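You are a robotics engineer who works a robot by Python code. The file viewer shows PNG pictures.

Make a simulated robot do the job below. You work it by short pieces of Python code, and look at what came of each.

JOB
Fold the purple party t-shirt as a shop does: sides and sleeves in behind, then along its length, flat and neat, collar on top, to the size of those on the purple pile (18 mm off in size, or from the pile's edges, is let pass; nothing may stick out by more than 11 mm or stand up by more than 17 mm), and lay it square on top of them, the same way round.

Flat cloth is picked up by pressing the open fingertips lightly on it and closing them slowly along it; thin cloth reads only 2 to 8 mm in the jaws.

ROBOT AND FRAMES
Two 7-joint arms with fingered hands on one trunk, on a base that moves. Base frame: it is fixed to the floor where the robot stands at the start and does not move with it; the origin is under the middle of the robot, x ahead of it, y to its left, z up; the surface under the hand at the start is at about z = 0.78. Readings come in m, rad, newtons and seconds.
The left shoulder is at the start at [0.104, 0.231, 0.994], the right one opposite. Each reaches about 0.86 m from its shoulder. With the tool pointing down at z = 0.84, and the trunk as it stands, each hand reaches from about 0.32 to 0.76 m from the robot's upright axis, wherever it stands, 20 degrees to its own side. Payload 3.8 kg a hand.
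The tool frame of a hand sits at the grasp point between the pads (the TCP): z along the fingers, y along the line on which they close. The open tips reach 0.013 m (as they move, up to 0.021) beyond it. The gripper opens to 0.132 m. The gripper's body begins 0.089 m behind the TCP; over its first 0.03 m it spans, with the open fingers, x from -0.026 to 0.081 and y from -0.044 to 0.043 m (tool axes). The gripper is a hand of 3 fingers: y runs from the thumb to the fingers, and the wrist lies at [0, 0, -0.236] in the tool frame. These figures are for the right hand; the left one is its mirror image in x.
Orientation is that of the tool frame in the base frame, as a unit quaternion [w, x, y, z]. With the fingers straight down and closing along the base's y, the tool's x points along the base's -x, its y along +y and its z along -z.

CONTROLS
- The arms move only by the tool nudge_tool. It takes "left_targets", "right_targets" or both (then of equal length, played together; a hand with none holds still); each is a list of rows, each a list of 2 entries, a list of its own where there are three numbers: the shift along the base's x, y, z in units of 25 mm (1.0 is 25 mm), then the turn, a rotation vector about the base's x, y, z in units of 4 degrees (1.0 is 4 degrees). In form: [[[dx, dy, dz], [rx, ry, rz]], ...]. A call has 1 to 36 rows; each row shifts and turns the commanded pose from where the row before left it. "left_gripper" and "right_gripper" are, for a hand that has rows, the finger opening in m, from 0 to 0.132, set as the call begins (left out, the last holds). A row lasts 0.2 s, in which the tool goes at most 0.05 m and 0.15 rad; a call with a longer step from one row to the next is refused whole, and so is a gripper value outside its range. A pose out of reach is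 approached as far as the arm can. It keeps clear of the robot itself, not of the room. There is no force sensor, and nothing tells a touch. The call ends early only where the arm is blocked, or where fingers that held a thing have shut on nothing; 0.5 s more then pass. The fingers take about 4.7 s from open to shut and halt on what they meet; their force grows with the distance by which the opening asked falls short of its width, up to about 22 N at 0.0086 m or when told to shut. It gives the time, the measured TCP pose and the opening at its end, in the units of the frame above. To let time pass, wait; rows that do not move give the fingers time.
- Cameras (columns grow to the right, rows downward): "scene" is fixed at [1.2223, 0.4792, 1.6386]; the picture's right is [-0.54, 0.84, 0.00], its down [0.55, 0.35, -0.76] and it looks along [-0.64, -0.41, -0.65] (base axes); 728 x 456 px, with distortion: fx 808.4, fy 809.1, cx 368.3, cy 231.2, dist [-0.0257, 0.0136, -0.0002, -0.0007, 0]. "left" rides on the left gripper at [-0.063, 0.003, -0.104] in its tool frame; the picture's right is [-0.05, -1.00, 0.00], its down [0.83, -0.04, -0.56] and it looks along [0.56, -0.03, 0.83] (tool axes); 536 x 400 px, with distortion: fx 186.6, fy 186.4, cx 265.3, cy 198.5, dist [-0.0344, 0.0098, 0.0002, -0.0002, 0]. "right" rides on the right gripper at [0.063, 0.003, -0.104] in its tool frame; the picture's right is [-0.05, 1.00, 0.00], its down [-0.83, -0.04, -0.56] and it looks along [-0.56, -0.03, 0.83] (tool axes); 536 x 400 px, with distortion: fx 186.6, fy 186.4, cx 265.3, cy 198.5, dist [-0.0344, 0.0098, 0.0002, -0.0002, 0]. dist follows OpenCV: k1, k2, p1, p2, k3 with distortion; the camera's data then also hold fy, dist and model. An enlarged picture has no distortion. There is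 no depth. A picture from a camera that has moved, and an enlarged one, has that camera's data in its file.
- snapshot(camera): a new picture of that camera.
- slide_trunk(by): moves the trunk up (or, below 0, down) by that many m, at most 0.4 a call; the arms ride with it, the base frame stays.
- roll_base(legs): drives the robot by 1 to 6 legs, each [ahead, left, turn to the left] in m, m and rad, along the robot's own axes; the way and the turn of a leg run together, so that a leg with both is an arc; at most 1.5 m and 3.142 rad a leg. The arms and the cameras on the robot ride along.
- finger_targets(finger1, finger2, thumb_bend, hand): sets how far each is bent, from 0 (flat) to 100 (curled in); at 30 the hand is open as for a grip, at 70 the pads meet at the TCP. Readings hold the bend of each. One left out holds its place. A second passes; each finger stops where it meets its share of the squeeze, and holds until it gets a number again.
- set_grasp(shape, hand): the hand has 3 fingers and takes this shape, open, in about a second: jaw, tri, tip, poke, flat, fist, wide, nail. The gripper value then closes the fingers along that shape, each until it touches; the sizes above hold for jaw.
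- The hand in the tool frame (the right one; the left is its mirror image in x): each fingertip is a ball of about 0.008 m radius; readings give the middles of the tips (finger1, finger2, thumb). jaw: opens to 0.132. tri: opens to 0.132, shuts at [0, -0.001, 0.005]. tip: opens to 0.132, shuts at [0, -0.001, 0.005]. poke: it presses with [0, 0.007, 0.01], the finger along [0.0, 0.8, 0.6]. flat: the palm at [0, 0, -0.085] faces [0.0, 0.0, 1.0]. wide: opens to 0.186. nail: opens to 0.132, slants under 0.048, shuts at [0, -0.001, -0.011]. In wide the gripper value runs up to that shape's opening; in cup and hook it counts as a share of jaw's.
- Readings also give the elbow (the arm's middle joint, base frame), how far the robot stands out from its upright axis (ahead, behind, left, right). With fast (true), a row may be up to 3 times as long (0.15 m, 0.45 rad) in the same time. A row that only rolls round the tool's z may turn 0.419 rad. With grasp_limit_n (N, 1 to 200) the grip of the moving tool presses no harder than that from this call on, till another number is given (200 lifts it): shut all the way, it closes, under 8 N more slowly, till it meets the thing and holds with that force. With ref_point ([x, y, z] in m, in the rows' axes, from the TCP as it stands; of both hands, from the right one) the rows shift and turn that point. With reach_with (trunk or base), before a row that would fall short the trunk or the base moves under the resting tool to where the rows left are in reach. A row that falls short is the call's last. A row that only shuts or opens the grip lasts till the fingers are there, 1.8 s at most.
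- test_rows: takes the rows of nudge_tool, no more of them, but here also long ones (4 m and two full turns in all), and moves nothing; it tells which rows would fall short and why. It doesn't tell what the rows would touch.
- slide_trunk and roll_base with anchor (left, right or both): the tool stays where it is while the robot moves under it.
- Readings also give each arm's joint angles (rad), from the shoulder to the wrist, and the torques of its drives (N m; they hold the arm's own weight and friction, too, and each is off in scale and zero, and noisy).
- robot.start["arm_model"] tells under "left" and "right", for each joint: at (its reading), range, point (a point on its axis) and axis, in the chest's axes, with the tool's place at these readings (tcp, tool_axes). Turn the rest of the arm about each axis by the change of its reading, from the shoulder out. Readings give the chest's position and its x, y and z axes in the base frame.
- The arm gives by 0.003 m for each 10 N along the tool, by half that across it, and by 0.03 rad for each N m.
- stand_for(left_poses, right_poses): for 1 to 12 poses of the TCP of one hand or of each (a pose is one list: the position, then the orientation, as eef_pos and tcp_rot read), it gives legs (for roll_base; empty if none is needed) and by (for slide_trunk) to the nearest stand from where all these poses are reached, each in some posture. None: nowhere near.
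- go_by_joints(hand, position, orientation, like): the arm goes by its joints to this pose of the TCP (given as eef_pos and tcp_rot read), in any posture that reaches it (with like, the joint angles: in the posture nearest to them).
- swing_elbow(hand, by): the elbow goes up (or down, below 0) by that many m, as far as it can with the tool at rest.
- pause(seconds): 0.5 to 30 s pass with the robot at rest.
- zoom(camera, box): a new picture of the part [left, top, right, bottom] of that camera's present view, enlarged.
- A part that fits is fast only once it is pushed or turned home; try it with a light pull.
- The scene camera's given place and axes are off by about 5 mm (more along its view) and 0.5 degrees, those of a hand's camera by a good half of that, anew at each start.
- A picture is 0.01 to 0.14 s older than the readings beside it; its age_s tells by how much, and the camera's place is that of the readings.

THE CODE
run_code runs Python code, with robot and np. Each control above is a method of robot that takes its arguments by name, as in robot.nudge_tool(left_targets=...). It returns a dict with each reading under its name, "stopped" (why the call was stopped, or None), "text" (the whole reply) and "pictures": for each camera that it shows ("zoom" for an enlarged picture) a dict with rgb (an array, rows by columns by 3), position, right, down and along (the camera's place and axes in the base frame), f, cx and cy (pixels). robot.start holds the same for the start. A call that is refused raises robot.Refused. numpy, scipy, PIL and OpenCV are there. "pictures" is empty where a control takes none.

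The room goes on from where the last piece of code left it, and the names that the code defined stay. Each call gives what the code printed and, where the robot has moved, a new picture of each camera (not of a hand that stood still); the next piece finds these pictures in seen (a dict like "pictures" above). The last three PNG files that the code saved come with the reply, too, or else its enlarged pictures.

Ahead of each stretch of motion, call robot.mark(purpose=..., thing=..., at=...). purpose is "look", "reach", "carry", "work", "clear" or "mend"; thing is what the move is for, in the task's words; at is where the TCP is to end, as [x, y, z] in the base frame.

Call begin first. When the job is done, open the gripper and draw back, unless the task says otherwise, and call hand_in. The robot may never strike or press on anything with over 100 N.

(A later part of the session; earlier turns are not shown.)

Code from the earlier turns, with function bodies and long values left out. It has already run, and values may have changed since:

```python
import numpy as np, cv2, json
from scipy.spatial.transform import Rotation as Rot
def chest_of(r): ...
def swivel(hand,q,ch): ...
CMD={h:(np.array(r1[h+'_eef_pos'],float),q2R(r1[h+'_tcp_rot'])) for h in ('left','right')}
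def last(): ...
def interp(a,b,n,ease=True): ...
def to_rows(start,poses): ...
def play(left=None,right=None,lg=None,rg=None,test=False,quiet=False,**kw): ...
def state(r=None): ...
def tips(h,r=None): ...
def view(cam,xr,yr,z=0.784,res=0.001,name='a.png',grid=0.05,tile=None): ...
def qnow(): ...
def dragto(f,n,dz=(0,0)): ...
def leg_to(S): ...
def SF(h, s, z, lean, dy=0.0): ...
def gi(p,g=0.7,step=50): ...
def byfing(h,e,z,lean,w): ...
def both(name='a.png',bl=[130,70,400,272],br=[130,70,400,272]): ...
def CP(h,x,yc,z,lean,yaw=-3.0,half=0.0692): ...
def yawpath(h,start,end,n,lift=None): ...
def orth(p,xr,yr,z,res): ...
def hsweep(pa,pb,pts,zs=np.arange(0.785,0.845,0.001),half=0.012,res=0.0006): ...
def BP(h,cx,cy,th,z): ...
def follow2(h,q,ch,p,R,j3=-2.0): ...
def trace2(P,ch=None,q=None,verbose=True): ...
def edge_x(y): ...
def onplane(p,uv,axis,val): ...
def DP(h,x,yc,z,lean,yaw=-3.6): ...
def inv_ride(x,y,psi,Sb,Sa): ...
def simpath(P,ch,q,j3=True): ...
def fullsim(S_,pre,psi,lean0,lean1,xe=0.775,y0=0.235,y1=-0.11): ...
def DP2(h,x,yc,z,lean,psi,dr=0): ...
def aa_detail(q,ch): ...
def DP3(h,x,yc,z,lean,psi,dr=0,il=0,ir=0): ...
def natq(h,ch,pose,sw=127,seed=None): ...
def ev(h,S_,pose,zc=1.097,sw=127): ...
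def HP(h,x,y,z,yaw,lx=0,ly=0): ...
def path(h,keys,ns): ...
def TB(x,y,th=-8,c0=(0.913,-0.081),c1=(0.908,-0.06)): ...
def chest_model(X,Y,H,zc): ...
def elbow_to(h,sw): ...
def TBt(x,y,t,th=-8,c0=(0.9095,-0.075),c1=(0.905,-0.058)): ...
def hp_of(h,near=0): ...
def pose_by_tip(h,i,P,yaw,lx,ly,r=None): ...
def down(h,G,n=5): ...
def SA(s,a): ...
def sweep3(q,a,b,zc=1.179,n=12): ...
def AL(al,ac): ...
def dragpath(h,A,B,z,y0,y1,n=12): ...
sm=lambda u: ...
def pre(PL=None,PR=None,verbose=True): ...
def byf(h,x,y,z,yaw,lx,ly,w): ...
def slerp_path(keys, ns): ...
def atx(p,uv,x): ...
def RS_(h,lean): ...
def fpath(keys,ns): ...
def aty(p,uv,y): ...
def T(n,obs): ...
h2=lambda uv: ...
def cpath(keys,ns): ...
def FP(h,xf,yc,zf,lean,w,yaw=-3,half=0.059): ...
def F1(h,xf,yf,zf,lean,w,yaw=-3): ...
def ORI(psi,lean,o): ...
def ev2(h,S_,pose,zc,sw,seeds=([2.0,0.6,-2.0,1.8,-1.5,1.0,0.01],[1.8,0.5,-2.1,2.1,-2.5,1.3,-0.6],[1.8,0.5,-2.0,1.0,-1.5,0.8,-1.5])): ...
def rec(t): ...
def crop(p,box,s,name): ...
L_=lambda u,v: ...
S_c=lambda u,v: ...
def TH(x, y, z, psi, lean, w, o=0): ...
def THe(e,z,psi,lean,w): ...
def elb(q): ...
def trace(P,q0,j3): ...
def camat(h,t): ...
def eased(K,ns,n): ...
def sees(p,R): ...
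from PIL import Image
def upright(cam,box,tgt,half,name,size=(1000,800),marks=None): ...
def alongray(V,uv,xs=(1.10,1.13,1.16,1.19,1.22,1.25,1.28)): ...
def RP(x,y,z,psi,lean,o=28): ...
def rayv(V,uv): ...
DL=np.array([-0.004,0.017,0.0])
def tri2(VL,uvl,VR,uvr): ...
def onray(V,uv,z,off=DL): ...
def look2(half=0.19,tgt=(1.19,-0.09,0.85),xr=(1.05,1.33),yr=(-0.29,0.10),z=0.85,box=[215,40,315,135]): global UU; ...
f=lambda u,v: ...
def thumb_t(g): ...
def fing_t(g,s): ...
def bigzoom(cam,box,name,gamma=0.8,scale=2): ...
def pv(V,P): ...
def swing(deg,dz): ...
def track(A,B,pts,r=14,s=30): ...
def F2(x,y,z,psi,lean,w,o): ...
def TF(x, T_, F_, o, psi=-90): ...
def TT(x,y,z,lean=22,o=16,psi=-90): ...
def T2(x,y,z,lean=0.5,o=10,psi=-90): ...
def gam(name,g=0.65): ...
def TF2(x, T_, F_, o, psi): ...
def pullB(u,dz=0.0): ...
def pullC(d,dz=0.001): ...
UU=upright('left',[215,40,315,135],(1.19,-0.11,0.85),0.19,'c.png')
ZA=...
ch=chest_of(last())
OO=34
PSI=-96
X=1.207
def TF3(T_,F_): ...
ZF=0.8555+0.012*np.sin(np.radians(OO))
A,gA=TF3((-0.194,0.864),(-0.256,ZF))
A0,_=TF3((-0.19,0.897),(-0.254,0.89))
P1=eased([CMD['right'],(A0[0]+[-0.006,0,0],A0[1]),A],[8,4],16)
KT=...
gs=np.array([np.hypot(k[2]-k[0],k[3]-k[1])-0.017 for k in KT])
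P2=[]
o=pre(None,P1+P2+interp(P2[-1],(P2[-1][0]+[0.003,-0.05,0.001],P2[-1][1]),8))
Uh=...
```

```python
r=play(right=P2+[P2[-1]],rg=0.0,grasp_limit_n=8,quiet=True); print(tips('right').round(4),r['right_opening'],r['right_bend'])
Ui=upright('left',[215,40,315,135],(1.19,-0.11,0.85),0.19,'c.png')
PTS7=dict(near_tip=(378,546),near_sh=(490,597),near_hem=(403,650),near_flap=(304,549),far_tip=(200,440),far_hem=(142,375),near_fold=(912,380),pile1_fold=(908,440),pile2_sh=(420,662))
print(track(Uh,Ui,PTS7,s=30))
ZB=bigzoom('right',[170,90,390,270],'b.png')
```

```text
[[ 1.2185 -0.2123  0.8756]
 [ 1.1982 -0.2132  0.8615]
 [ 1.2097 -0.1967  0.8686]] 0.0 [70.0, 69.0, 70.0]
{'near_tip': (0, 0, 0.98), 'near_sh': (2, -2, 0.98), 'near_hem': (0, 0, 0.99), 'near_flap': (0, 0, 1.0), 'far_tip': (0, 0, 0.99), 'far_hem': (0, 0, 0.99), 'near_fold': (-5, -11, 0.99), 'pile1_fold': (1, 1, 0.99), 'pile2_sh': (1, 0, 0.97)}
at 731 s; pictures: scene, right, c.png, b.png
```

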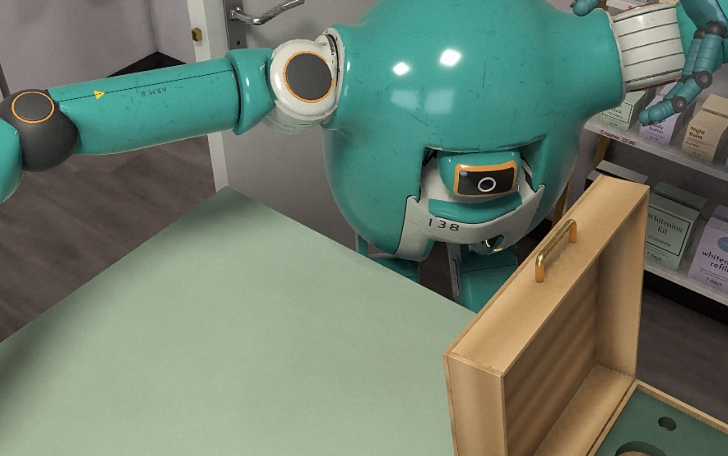

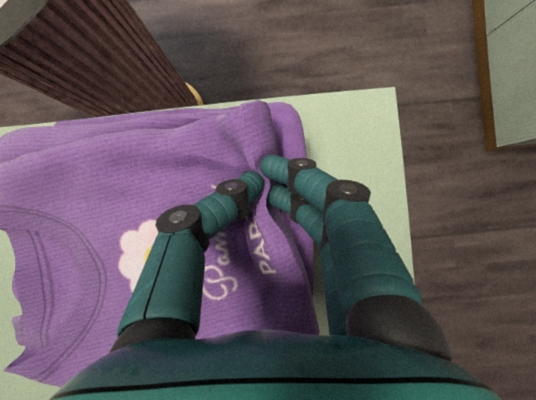

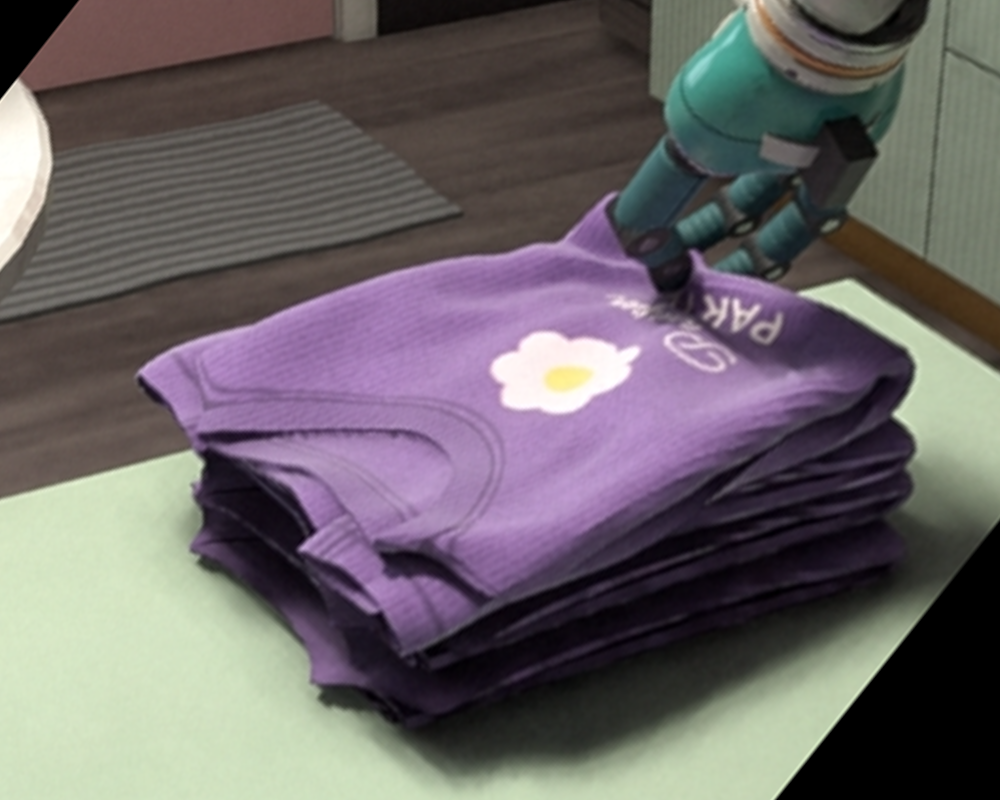

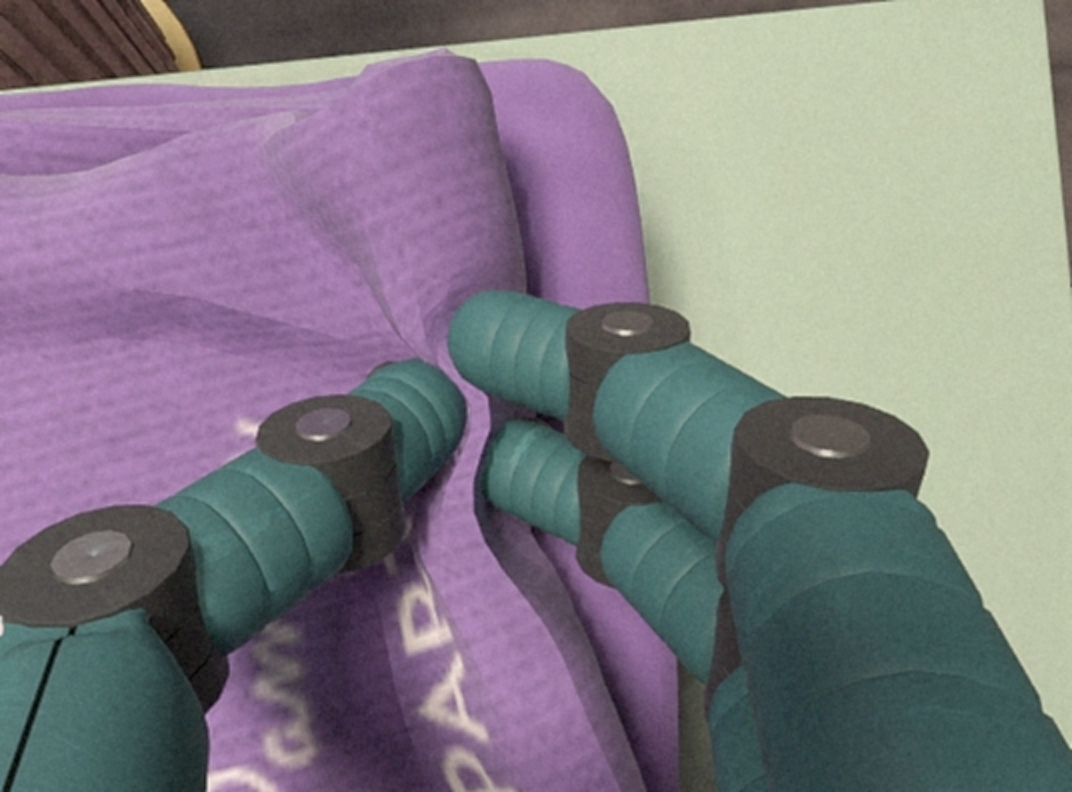

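```python
ch=chest_of(last())
pB,RB=CMD['right']
P1=interp(CMD['right'],(pB+[0.002,-0.022,0.0],RB),7)
robot.mark(purpose='work',thing='purple party t-shirt, draw it square on the pile',at=(pB+[0.003,-0.042,0]).round(3).tolist())
r=play(right=P1,quiet=True); print(r['right_opening'],r['right_bend'])
UU=upright('left',[215,40,315,135],(1.19,-0.11,0.85),0.19,'c.png'); print(track(Ui,UU,PTS7,s=55))
view('right',(1.05,1.33),(-0.29,0.10),z=0.858,res=0.0004,name='a.png')
```

```text
0.0 [71.0, 69.0, 70.0]
{'near_tip': (0, -41, 0.87), 'near_sh': (6, -41, 0.78), 'near_hem': (6, -21, 0.9), 'near_flap': (7, -13, 0.88), 'far_tip': (40, -28, 0.78), 'far_hem': (13, -15, 0.98), 'near_fold': (16, 5, 1.0), 'pile1_fold': (0, 0, 0.99), 'pile2_sh': (15, -27, 0.85)}
at 733 s; pictures: scene, right, c.png, a.png
```

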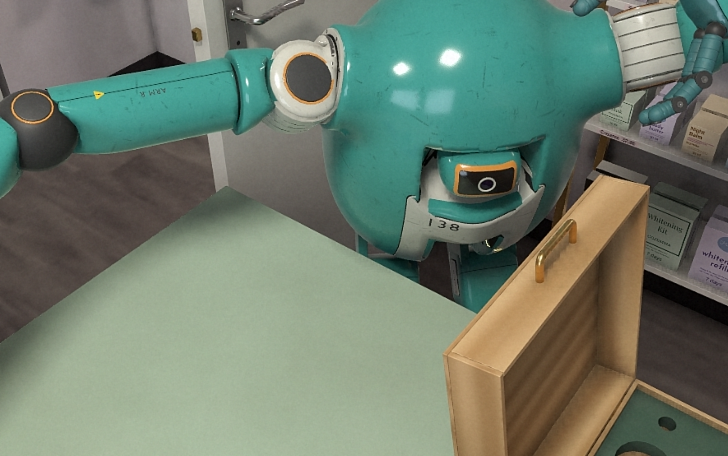

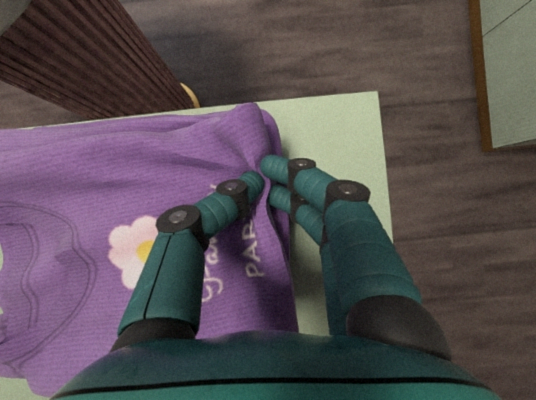

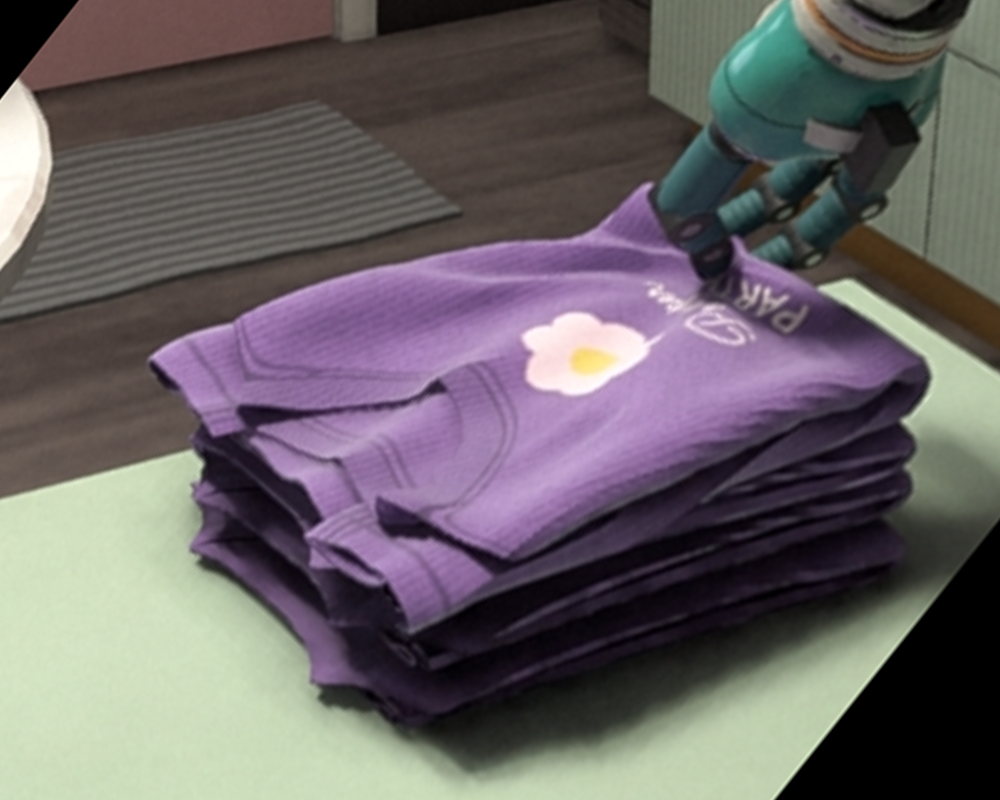

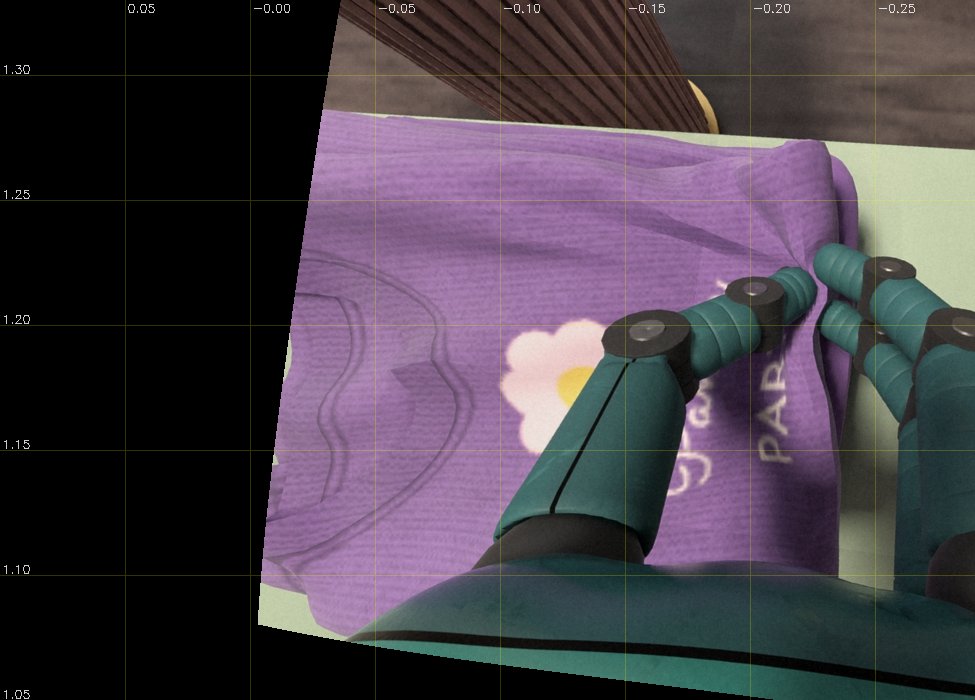

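```python
Uj=UU
P1=interp(CMD['right'],(pB+[0.002,-0.037,-0.001],RB),6)
o=pre(None,P1)
if o['ok']:
    r=play(right=P1,quiet=True); print(r['right_opening'],r['right_bend'])
    UU=upright('left',[215,40,315,135],(1.19,-0.11,0.85),0.19,'c.png')
    PTS8=dict(near_tip=(380,503),near_sh=(505,553),near_hem=(411,625),near_flap=(311,536),far_tip=(240,411),far_hem=(154,360),near_fold=(925,382),pile1_fold=(908,440))
    print(track(Uj,UU,PTS8,s=45))
    U6=upright('left',[225,65,275,115],(1.16,-0.01,0.845),0.09,'b.png'); gam('b.png')
```

```text
step [0.003 0.   ] every row is in reach 
  {'L': (0.127, 'lid18@0'), 'R': (0.079, 'pile16@5'), 'body': 0.13, 'aa': 0.321, 'em': {'left': 0, 'right': 0}, 'j7': 1.16} [84, 115] 
  [ 2.64  1.82 -1.32  2.33 -0.69  0.74 -0.78] [ 1.19  1.69 -1.14  0.86 -1.43  0.8  -1.16]
0.0 [71.0, 69.0, 70.0]
{'near_tip': (15, -17, 0.99), 'near_sh': (11, -22, 0.99), 'near_hem': (13, -38, 0.91), 'near_flap': (0, -1, 0.72), 'far_tip': (25, -18, 1.0), 'far_hem': (27, -23, 0.96), 'near_fold': (21, -4, 1.0), 'pile1_fold': (-2, 40, 0.98)}
at 735 s; pictures: scene, right, c.png, b.png
```

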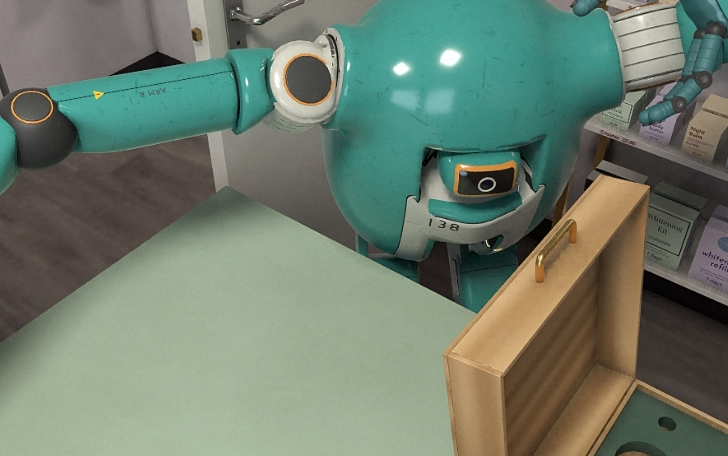

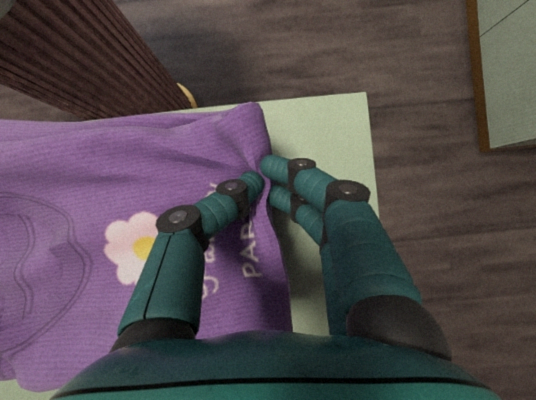

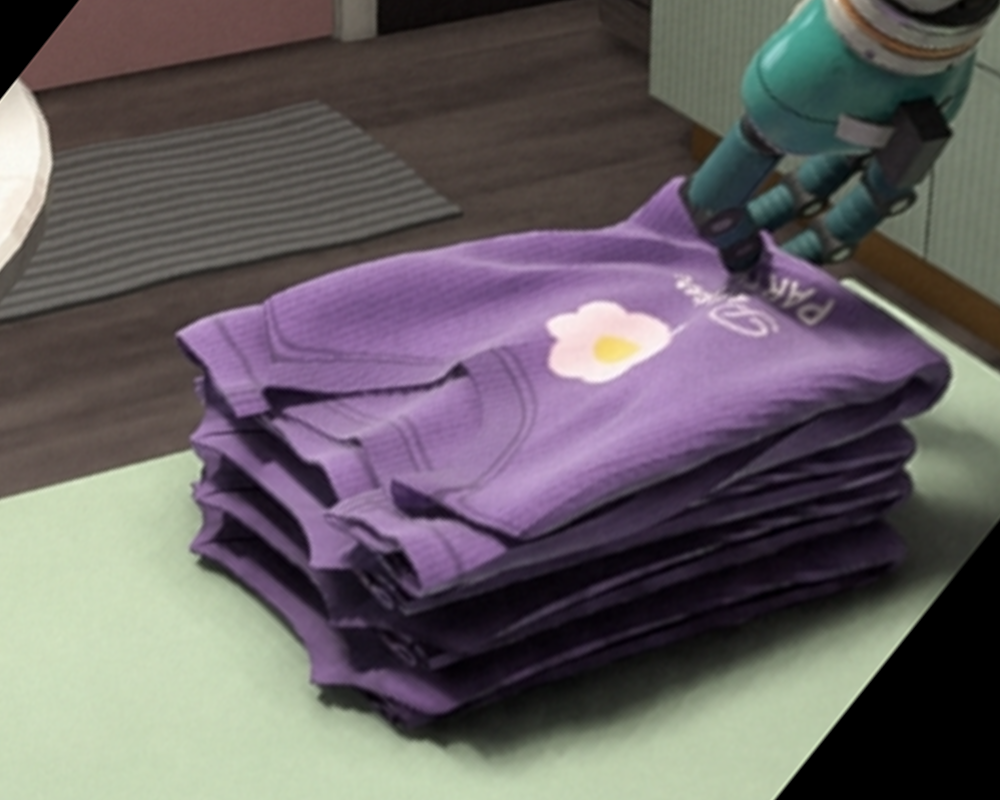

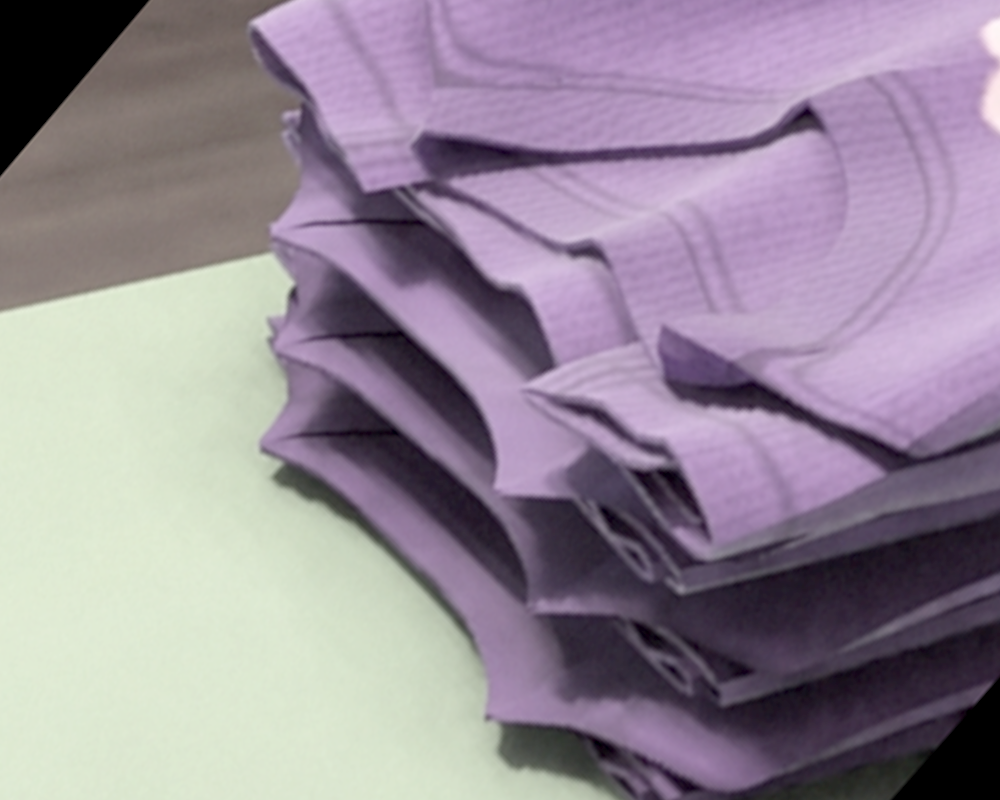

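```python
ch=chest_of(last())
p0,R0=CMD['right']
T0=p0+R0.apply(thumb_t(0.001))
P1=[]; N=8
for i in range(1,N+1):
    g=min(0.04,0.001+0.028*0.2*i); u=i/N
    Tt=T0+np.array([-0.002*u,0.008*u,0.024*u**1.4]); P1.append((Tt-R0.apply(thumb_t(g)),R0))
TOP=RP(1.125,-0.115,0.97,-90,0,28)
K=[P1[-1],(P1[-1][0]+[-0.008,0.014,0.035],R0),TOP]
P2=eased(K,[3,8],12)
o=pre(None,P1+P2)
if o['ok']:
    robot.mark(purpose='clear',thing='purple party t-shirt',at=P1[-1][0].round(3).tolist())
    r=play(right=P1,rg=0.04,quiet=True)
    robot.mark(purpose='reach',thing='purple party t-shirt, collar',at=TOP[0].tolist())
    r=play(right=P2,rg=0.11,quiet=True)
    look2(tgt=(1.19,-0.11,0.85),z=0.858)
    ZA=bigzoom('right',[140,25,410,240],'b.png')
```

```text
step [0.027 0.026] every row is in reach 
  {'L': (0.127, 'lid18@0'), 'R': (0.081, 'pile16@0'), 'body': 0.13, 'aa': 0.32, 'em': {'left': 0, 'right': 0}, 'j7': 1.19} [84, 102] 
  [ 2.64  1.82 -1.32  2.33 -0.69  0.74 -0.78] [ 1.4   1.85 -1.01  1.37 -1.62  1.18 -0.85]
at 739 s; pictures: scene, right, a.png, c.png, b.png
```

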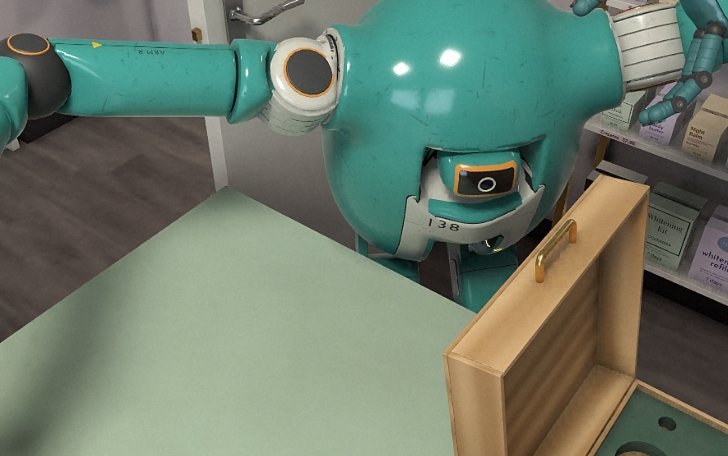

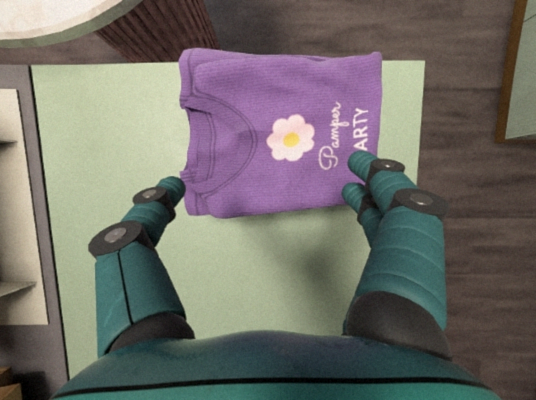

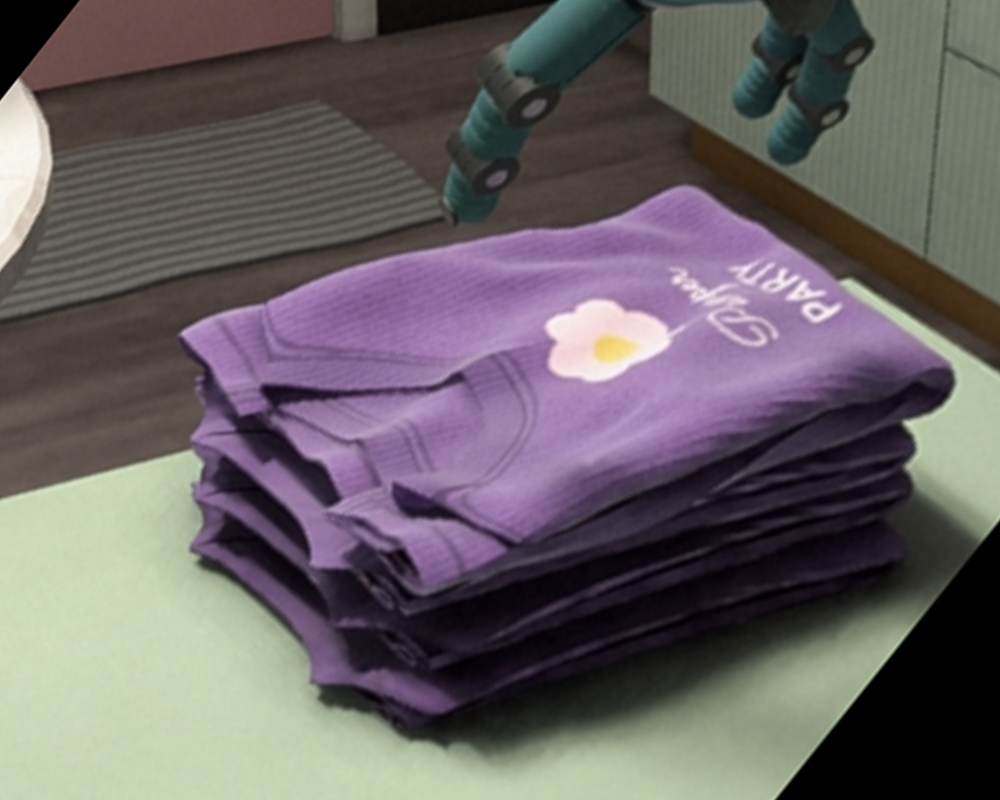

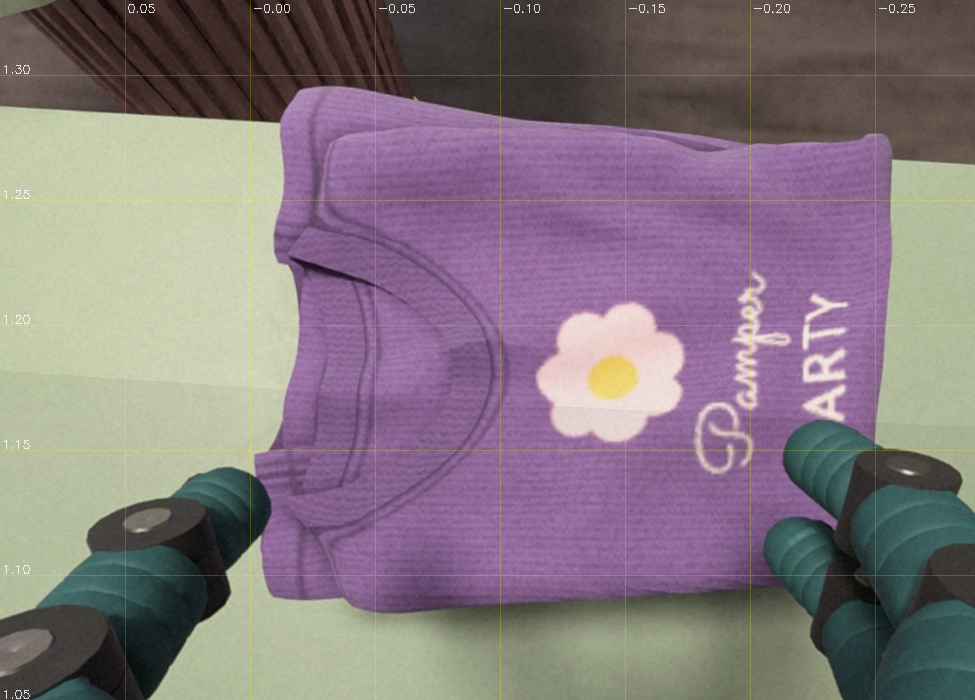

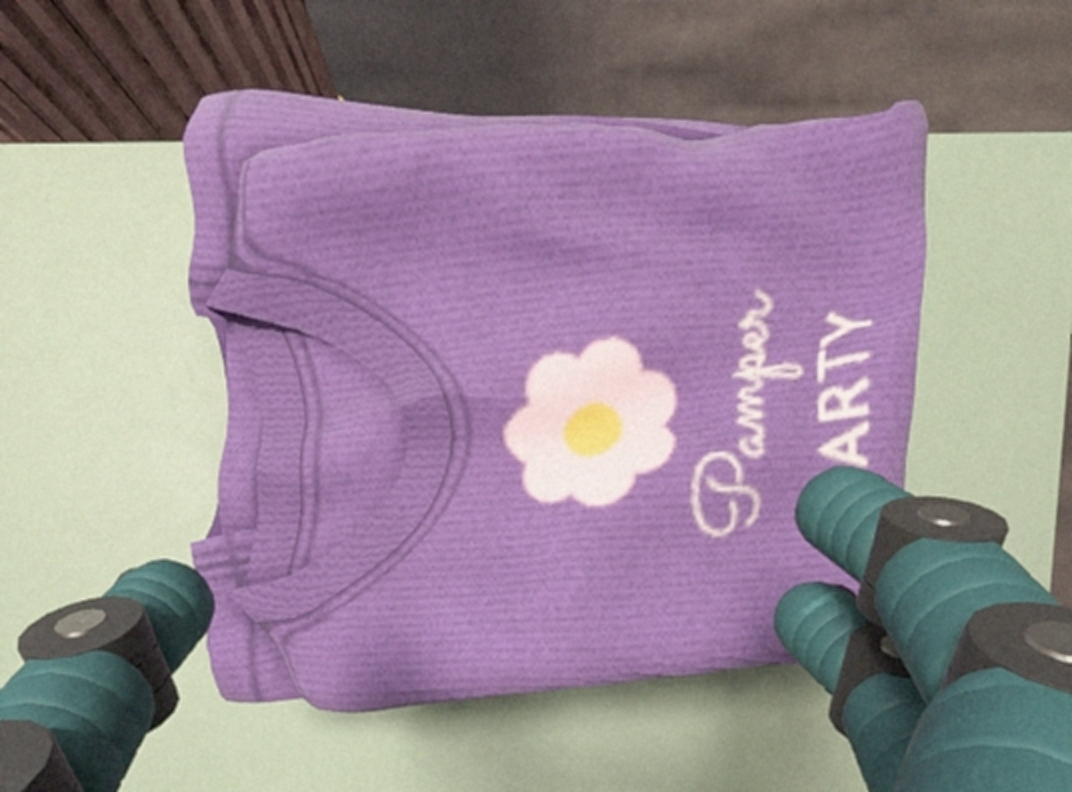

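```python
for n,a,b in [('near collar tip',(392,484),(232,594)),('near shoulder',(520,538),(318,705)),('near hem corner',(424,588),(225,695)),('near flap inner',(326,515),(193,545)),
  ('far collar tip',(264,388),(208,305)),('far shoulder',(272,300),(250,160)),('far hem corner',(180,335),(190,115)),('far flap inner',(240,416),(197,314)),
  ('band crest',(462,374),(402,403)),('seam crest',(503,356),(457,397)),('back collar crest',(355,440),(258,430)),
  ('flower c',(612,350),(592,430)),('Y',(730,266),(826,315)),('r',(670,270),(755,293)),
  ('far fold top',(685,186),(912,103))]:
    print(n,tri2(UU,a,ZA,b))
for uv in [(927,150),(925,260),(915,370),(906,480)]: print('fold',onray(ZA,uv,0.86,0))
print('near fold',onray(UU,(952,378),0.858))
U6=upright('left',[232,70,272,110],(1.18,-0.055,0.86),0.06,'a.png'); gam('a.png')
ZC=bigzoom('right',[180,90,290,200],'b.png',0.7)
```

```text
near collar tip (array([ 1.131, -0.015,  0.863]), 0.0027)
near shoulder (array([ 1.089, -0.04 ,  0.855]), 0.0023)
near hem corner (array([ 1.092, -0.002,  0.846]), 0.0015)
near flap inner (array([1.149, 0.003, 0.848]), 0.0013)
far collar tip (array([ 1.229, -0.015,  0.859]), 0.0006)
far shoulder (array([ 1.264, -0.039,  0.874]), 0.0006)
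far hem corner (array([ 1.293, -0.013,  0.854]), 0.0008)
far flap inner (array([ 1.231, -0.006,  0.848]), 0.0011)
band crest (array([ 1.191, -0.08 ,  0.862]), 0.0007)
seam crest (array([ 1.192, -0.099,  0.865]), 0.0008)
back collar crest (array([ 1.186, -0.028,  0.853]), 0.001)
flower c (array([ 1.18 , -0.143,  0.86 ]), 0.0019)
Y (array([ 1.21 , -0.221,  0.863]), 0.0002)
r (array([ 1.218, -0.198,  0.864]), 0.0007)
far fold top (array([ 1.267, -0.242,  0.873]), 0.0011)
fold [ 1.26  -0.255  0.86 ]
fold [ 1.226 -0.255  0.86 ]
fold [ 1.192 -0.252  0.86 ]
fold [ 1.156 -0.249  0.86 ]
near fold [ 1.094 -0.238  0.858]
at 739 s; pictures: a.png, b.png
```

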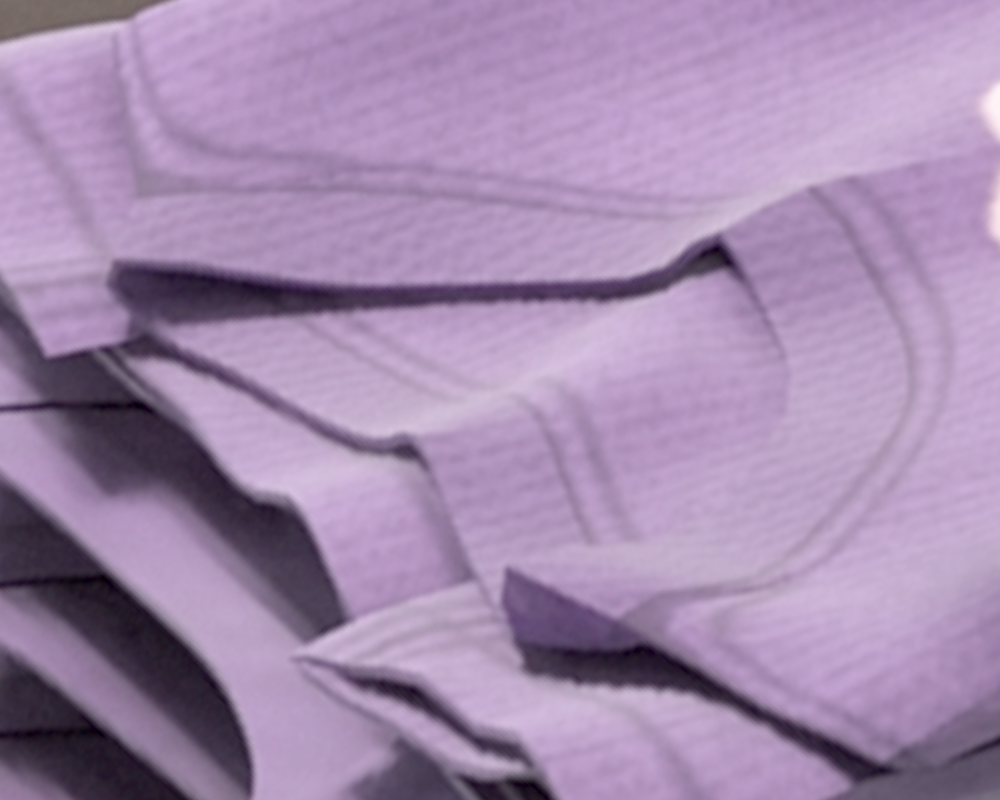

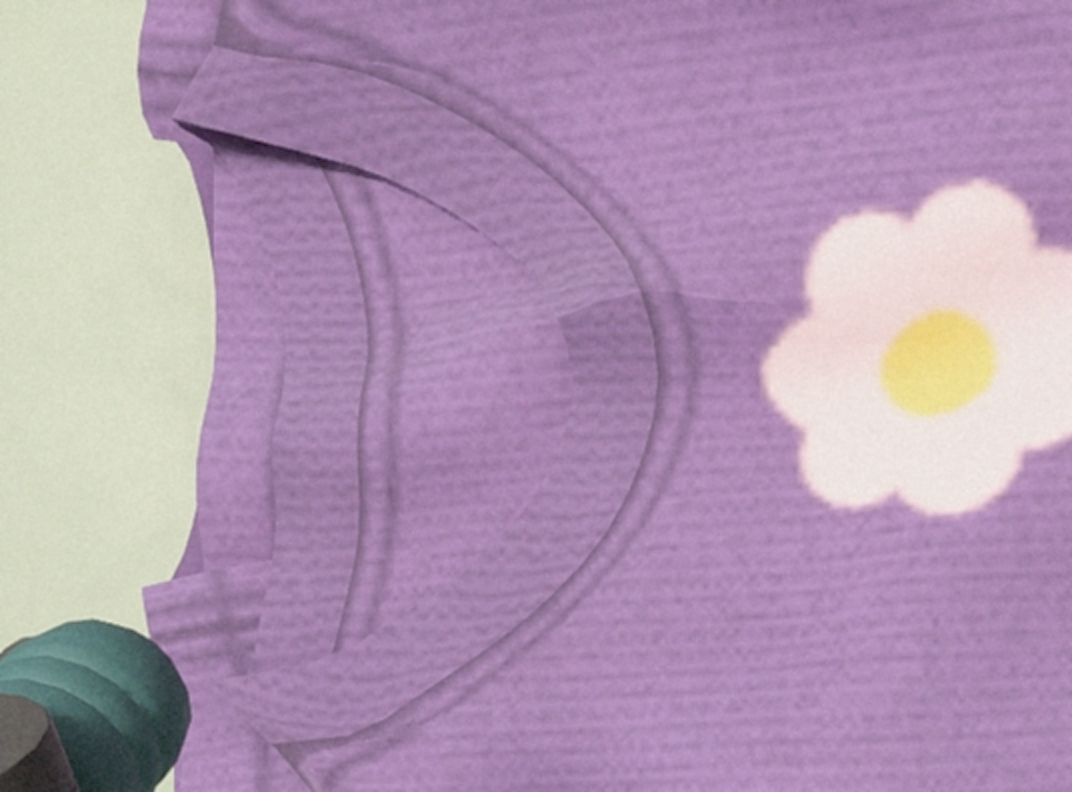

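```python
look2(tgt=(1.19,-0.11,0.85),z=0.858)
r=robot.snapshot(camera='right'); Image.fromarray(r['pictures']['right']['rgb']).resize((1072,800),Image.BICUBIC).save('b.png')
print(state() if callable(state) else state)
print(DL)
```

```text
left sw 84 (0.127, 'lid18') body 0.13 err mm [-0.3  0.5  0.1] deg [0.  0.1 0.1]
right sw 102 (0.185, 'pile16') body 0.225 err mm [-0.3  0.8  0.7] deg [ 0.2 -0.2 -0.3]
arm-arm 0.32
None
[-0.004  0.017  0.   ]
at 739 s; pictures: a.png, c.png, b.png
```

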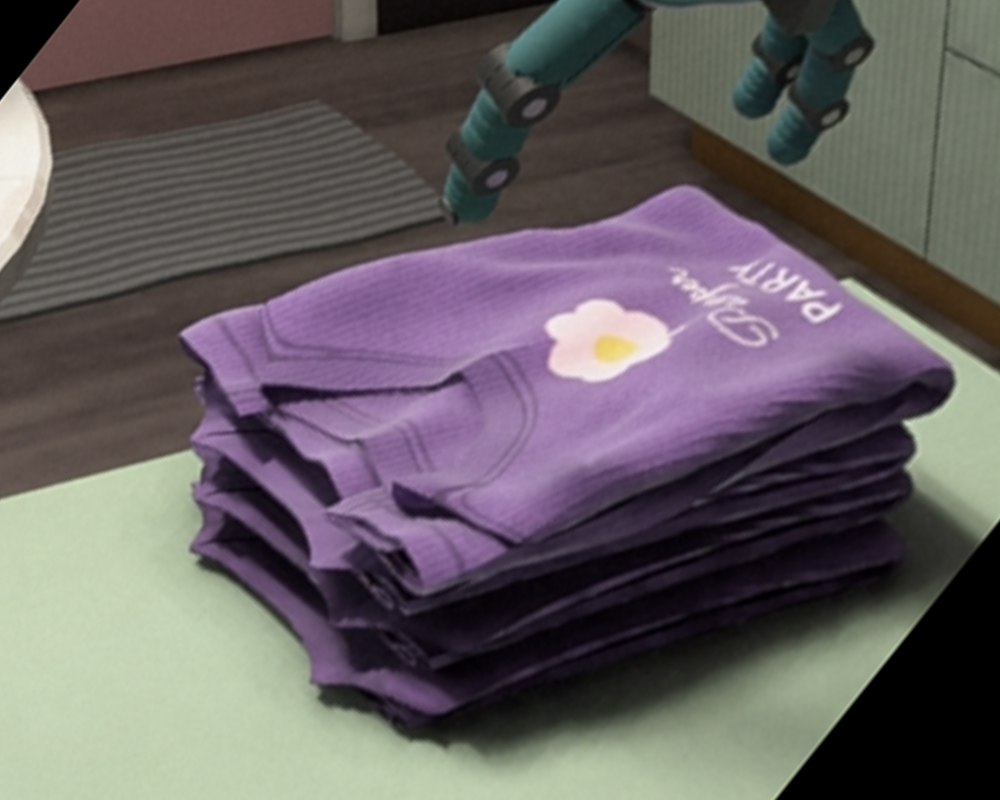

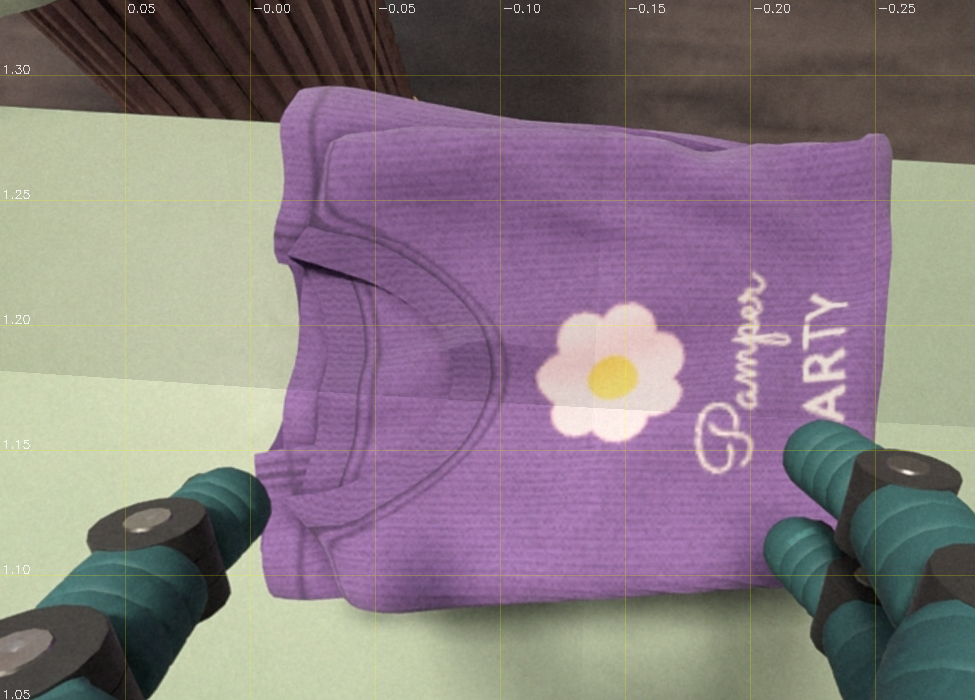

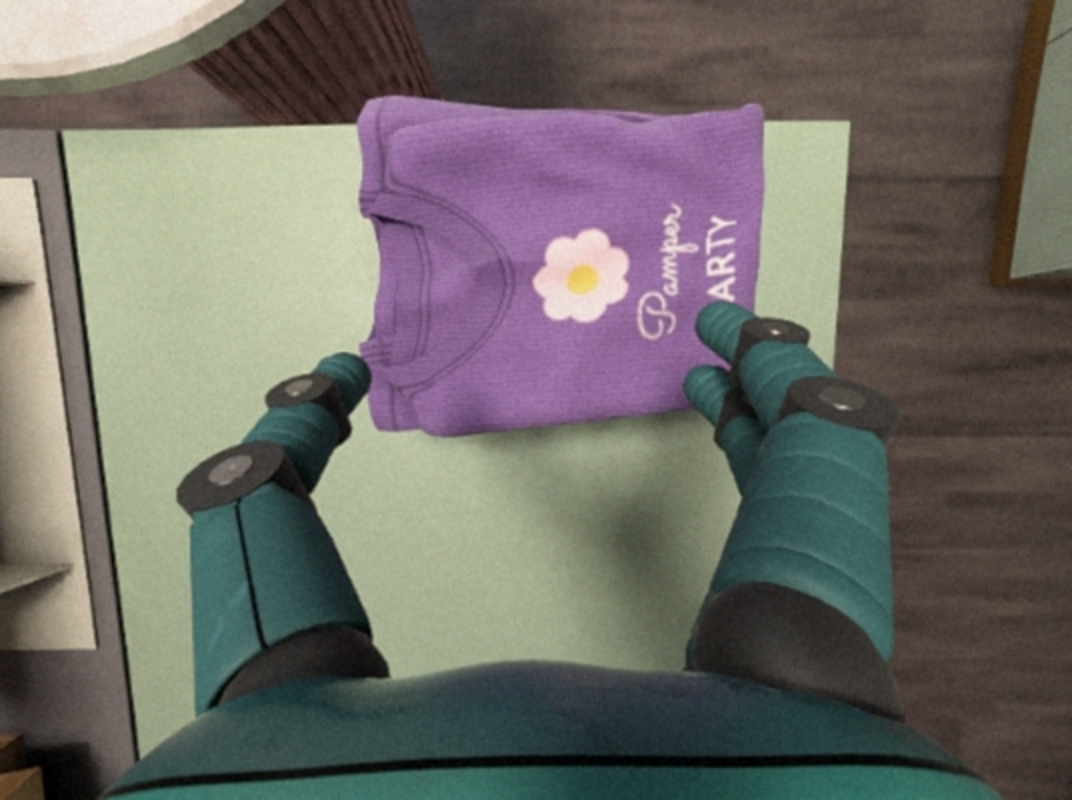

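```python
VL=upright('left',[235,70,290,125],(1.19,-0.06,0.858),0.085,'a.png'); gam('a.png',0.75)
VR=bigzoom('right',[170,75,280,200],'b.png',gamma=0.8,scale=2)
print(VR['rgb'].shape)
ch=chest_of(last())
for o in (5,12,20,28):
  for lean in (15,30,45):
    P=TH(1.192,-0.07,0.860,-90,lean,0.0,o)
    path=interp(CMD['right'],P,8)
    q,i=simpath({'right':path},ch,qnow(),False)
    print(o,lean,i['R'],i['em'],i['j7'],round(swivel('right',q['right'],ch)),q['right'].round(2), robot.test_rows(right_targets=to_rows(CMD['right'],path))['text'][:40])
```

```text
(792, 1072, 3)
5 15 (0.104, 'pile16@7') {'left': 0, 'right': 0.0658} 1.47 -97 [ 1.79  1.02 -1.09  0.03 -2.03  1.54 -1.46] right hand would fall short: row 6, 7, 8
5 30 (0.097, 'pile16@7') {'left': 0, 'right': 0.0788} 1.21 93 [ 1.7   1.13 -1.21  0.47 -2.1   1.69 -1.19] right hand would fall short: row 6, 7, 8
5 45 (0.094, 'pile16@7') {'left': 0, 'right': 0.0889} 1.28 95 [ 1.72  0.99 -1.27  0.33 -2.32  1.73 -1.21] right hand would fall short: row 6, 7, 8
12 15 (0.09, 'pile16@7') {'left': 0, 'right': 0.0281} 1.45 -96 [ 1.76  1.01 -1.09  0.03 -1.99  1.4  -1.44] right hand would fall short: row 7, 8 (r
12 30 (0.086, 'pile16@7') {'left': 0, 'right': 0.0424} 1.22 91 [ 1.69  1.08 -1.17  0.4  -2.16  1.55 -1.2 ] right hand would fall short: row 7, 8 (r
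12 45 (0.078, 'pile16@7') {'left': 0, 'right': 0.0559} 1.2 97 [ 1.7   0.97 -1.29  0.33 -2.32  1.62 -1.18] right hand would fall short: row 6, 7, 8
20 15 (0.082, 'pile16@7') {'left': 0, 'right': 0} 1.13 90 [ 1.58  1.25 -1.07  0.6  -1.96  1.34 -1.13] every row is in reach
right fingertips a
20 30 (0.074, 'pile16@7') {'left': 0, 'right': 0} 1.18 91 [ 1.66  1.07 -1.16  0.4  -2.18  1.4  -1.18] every row is in reach
right fingertips a
20 45 (0.063, 'pile16@7') {'left': 0, 'right': 0.0174} 1.17 96 [ 1.67  0.97 -1.26  0.35 -2.36  1.49 -1.15] right hand would fall short: row 8 (row 
28 15 (0.076, 'pile16@7') {'left': 0, 'right': 0} 0.92 96 [ 1.45  1.4  -1.06  0.94 -2.    1.24 -0.92] every row is in reach
right fingertips a
28 30 (0.069, 'pile16@7') {'left': 0, 'right': 0} 0.94 95 [ 1.53  1.27 -1.14  0.85 -2.22  1.38 -0.94] every row is in reach
right fingertips a
28 45 (0.055, 'pile16@7') {'left': 0, 'right': 0} 1.0 97 [ 1.58  1.12 -1.23  0.69 -2.4   1.47 -1.  ] every row is in reach
right fingertips a
at 739 s; pictures: scene, a.png, b.png
```

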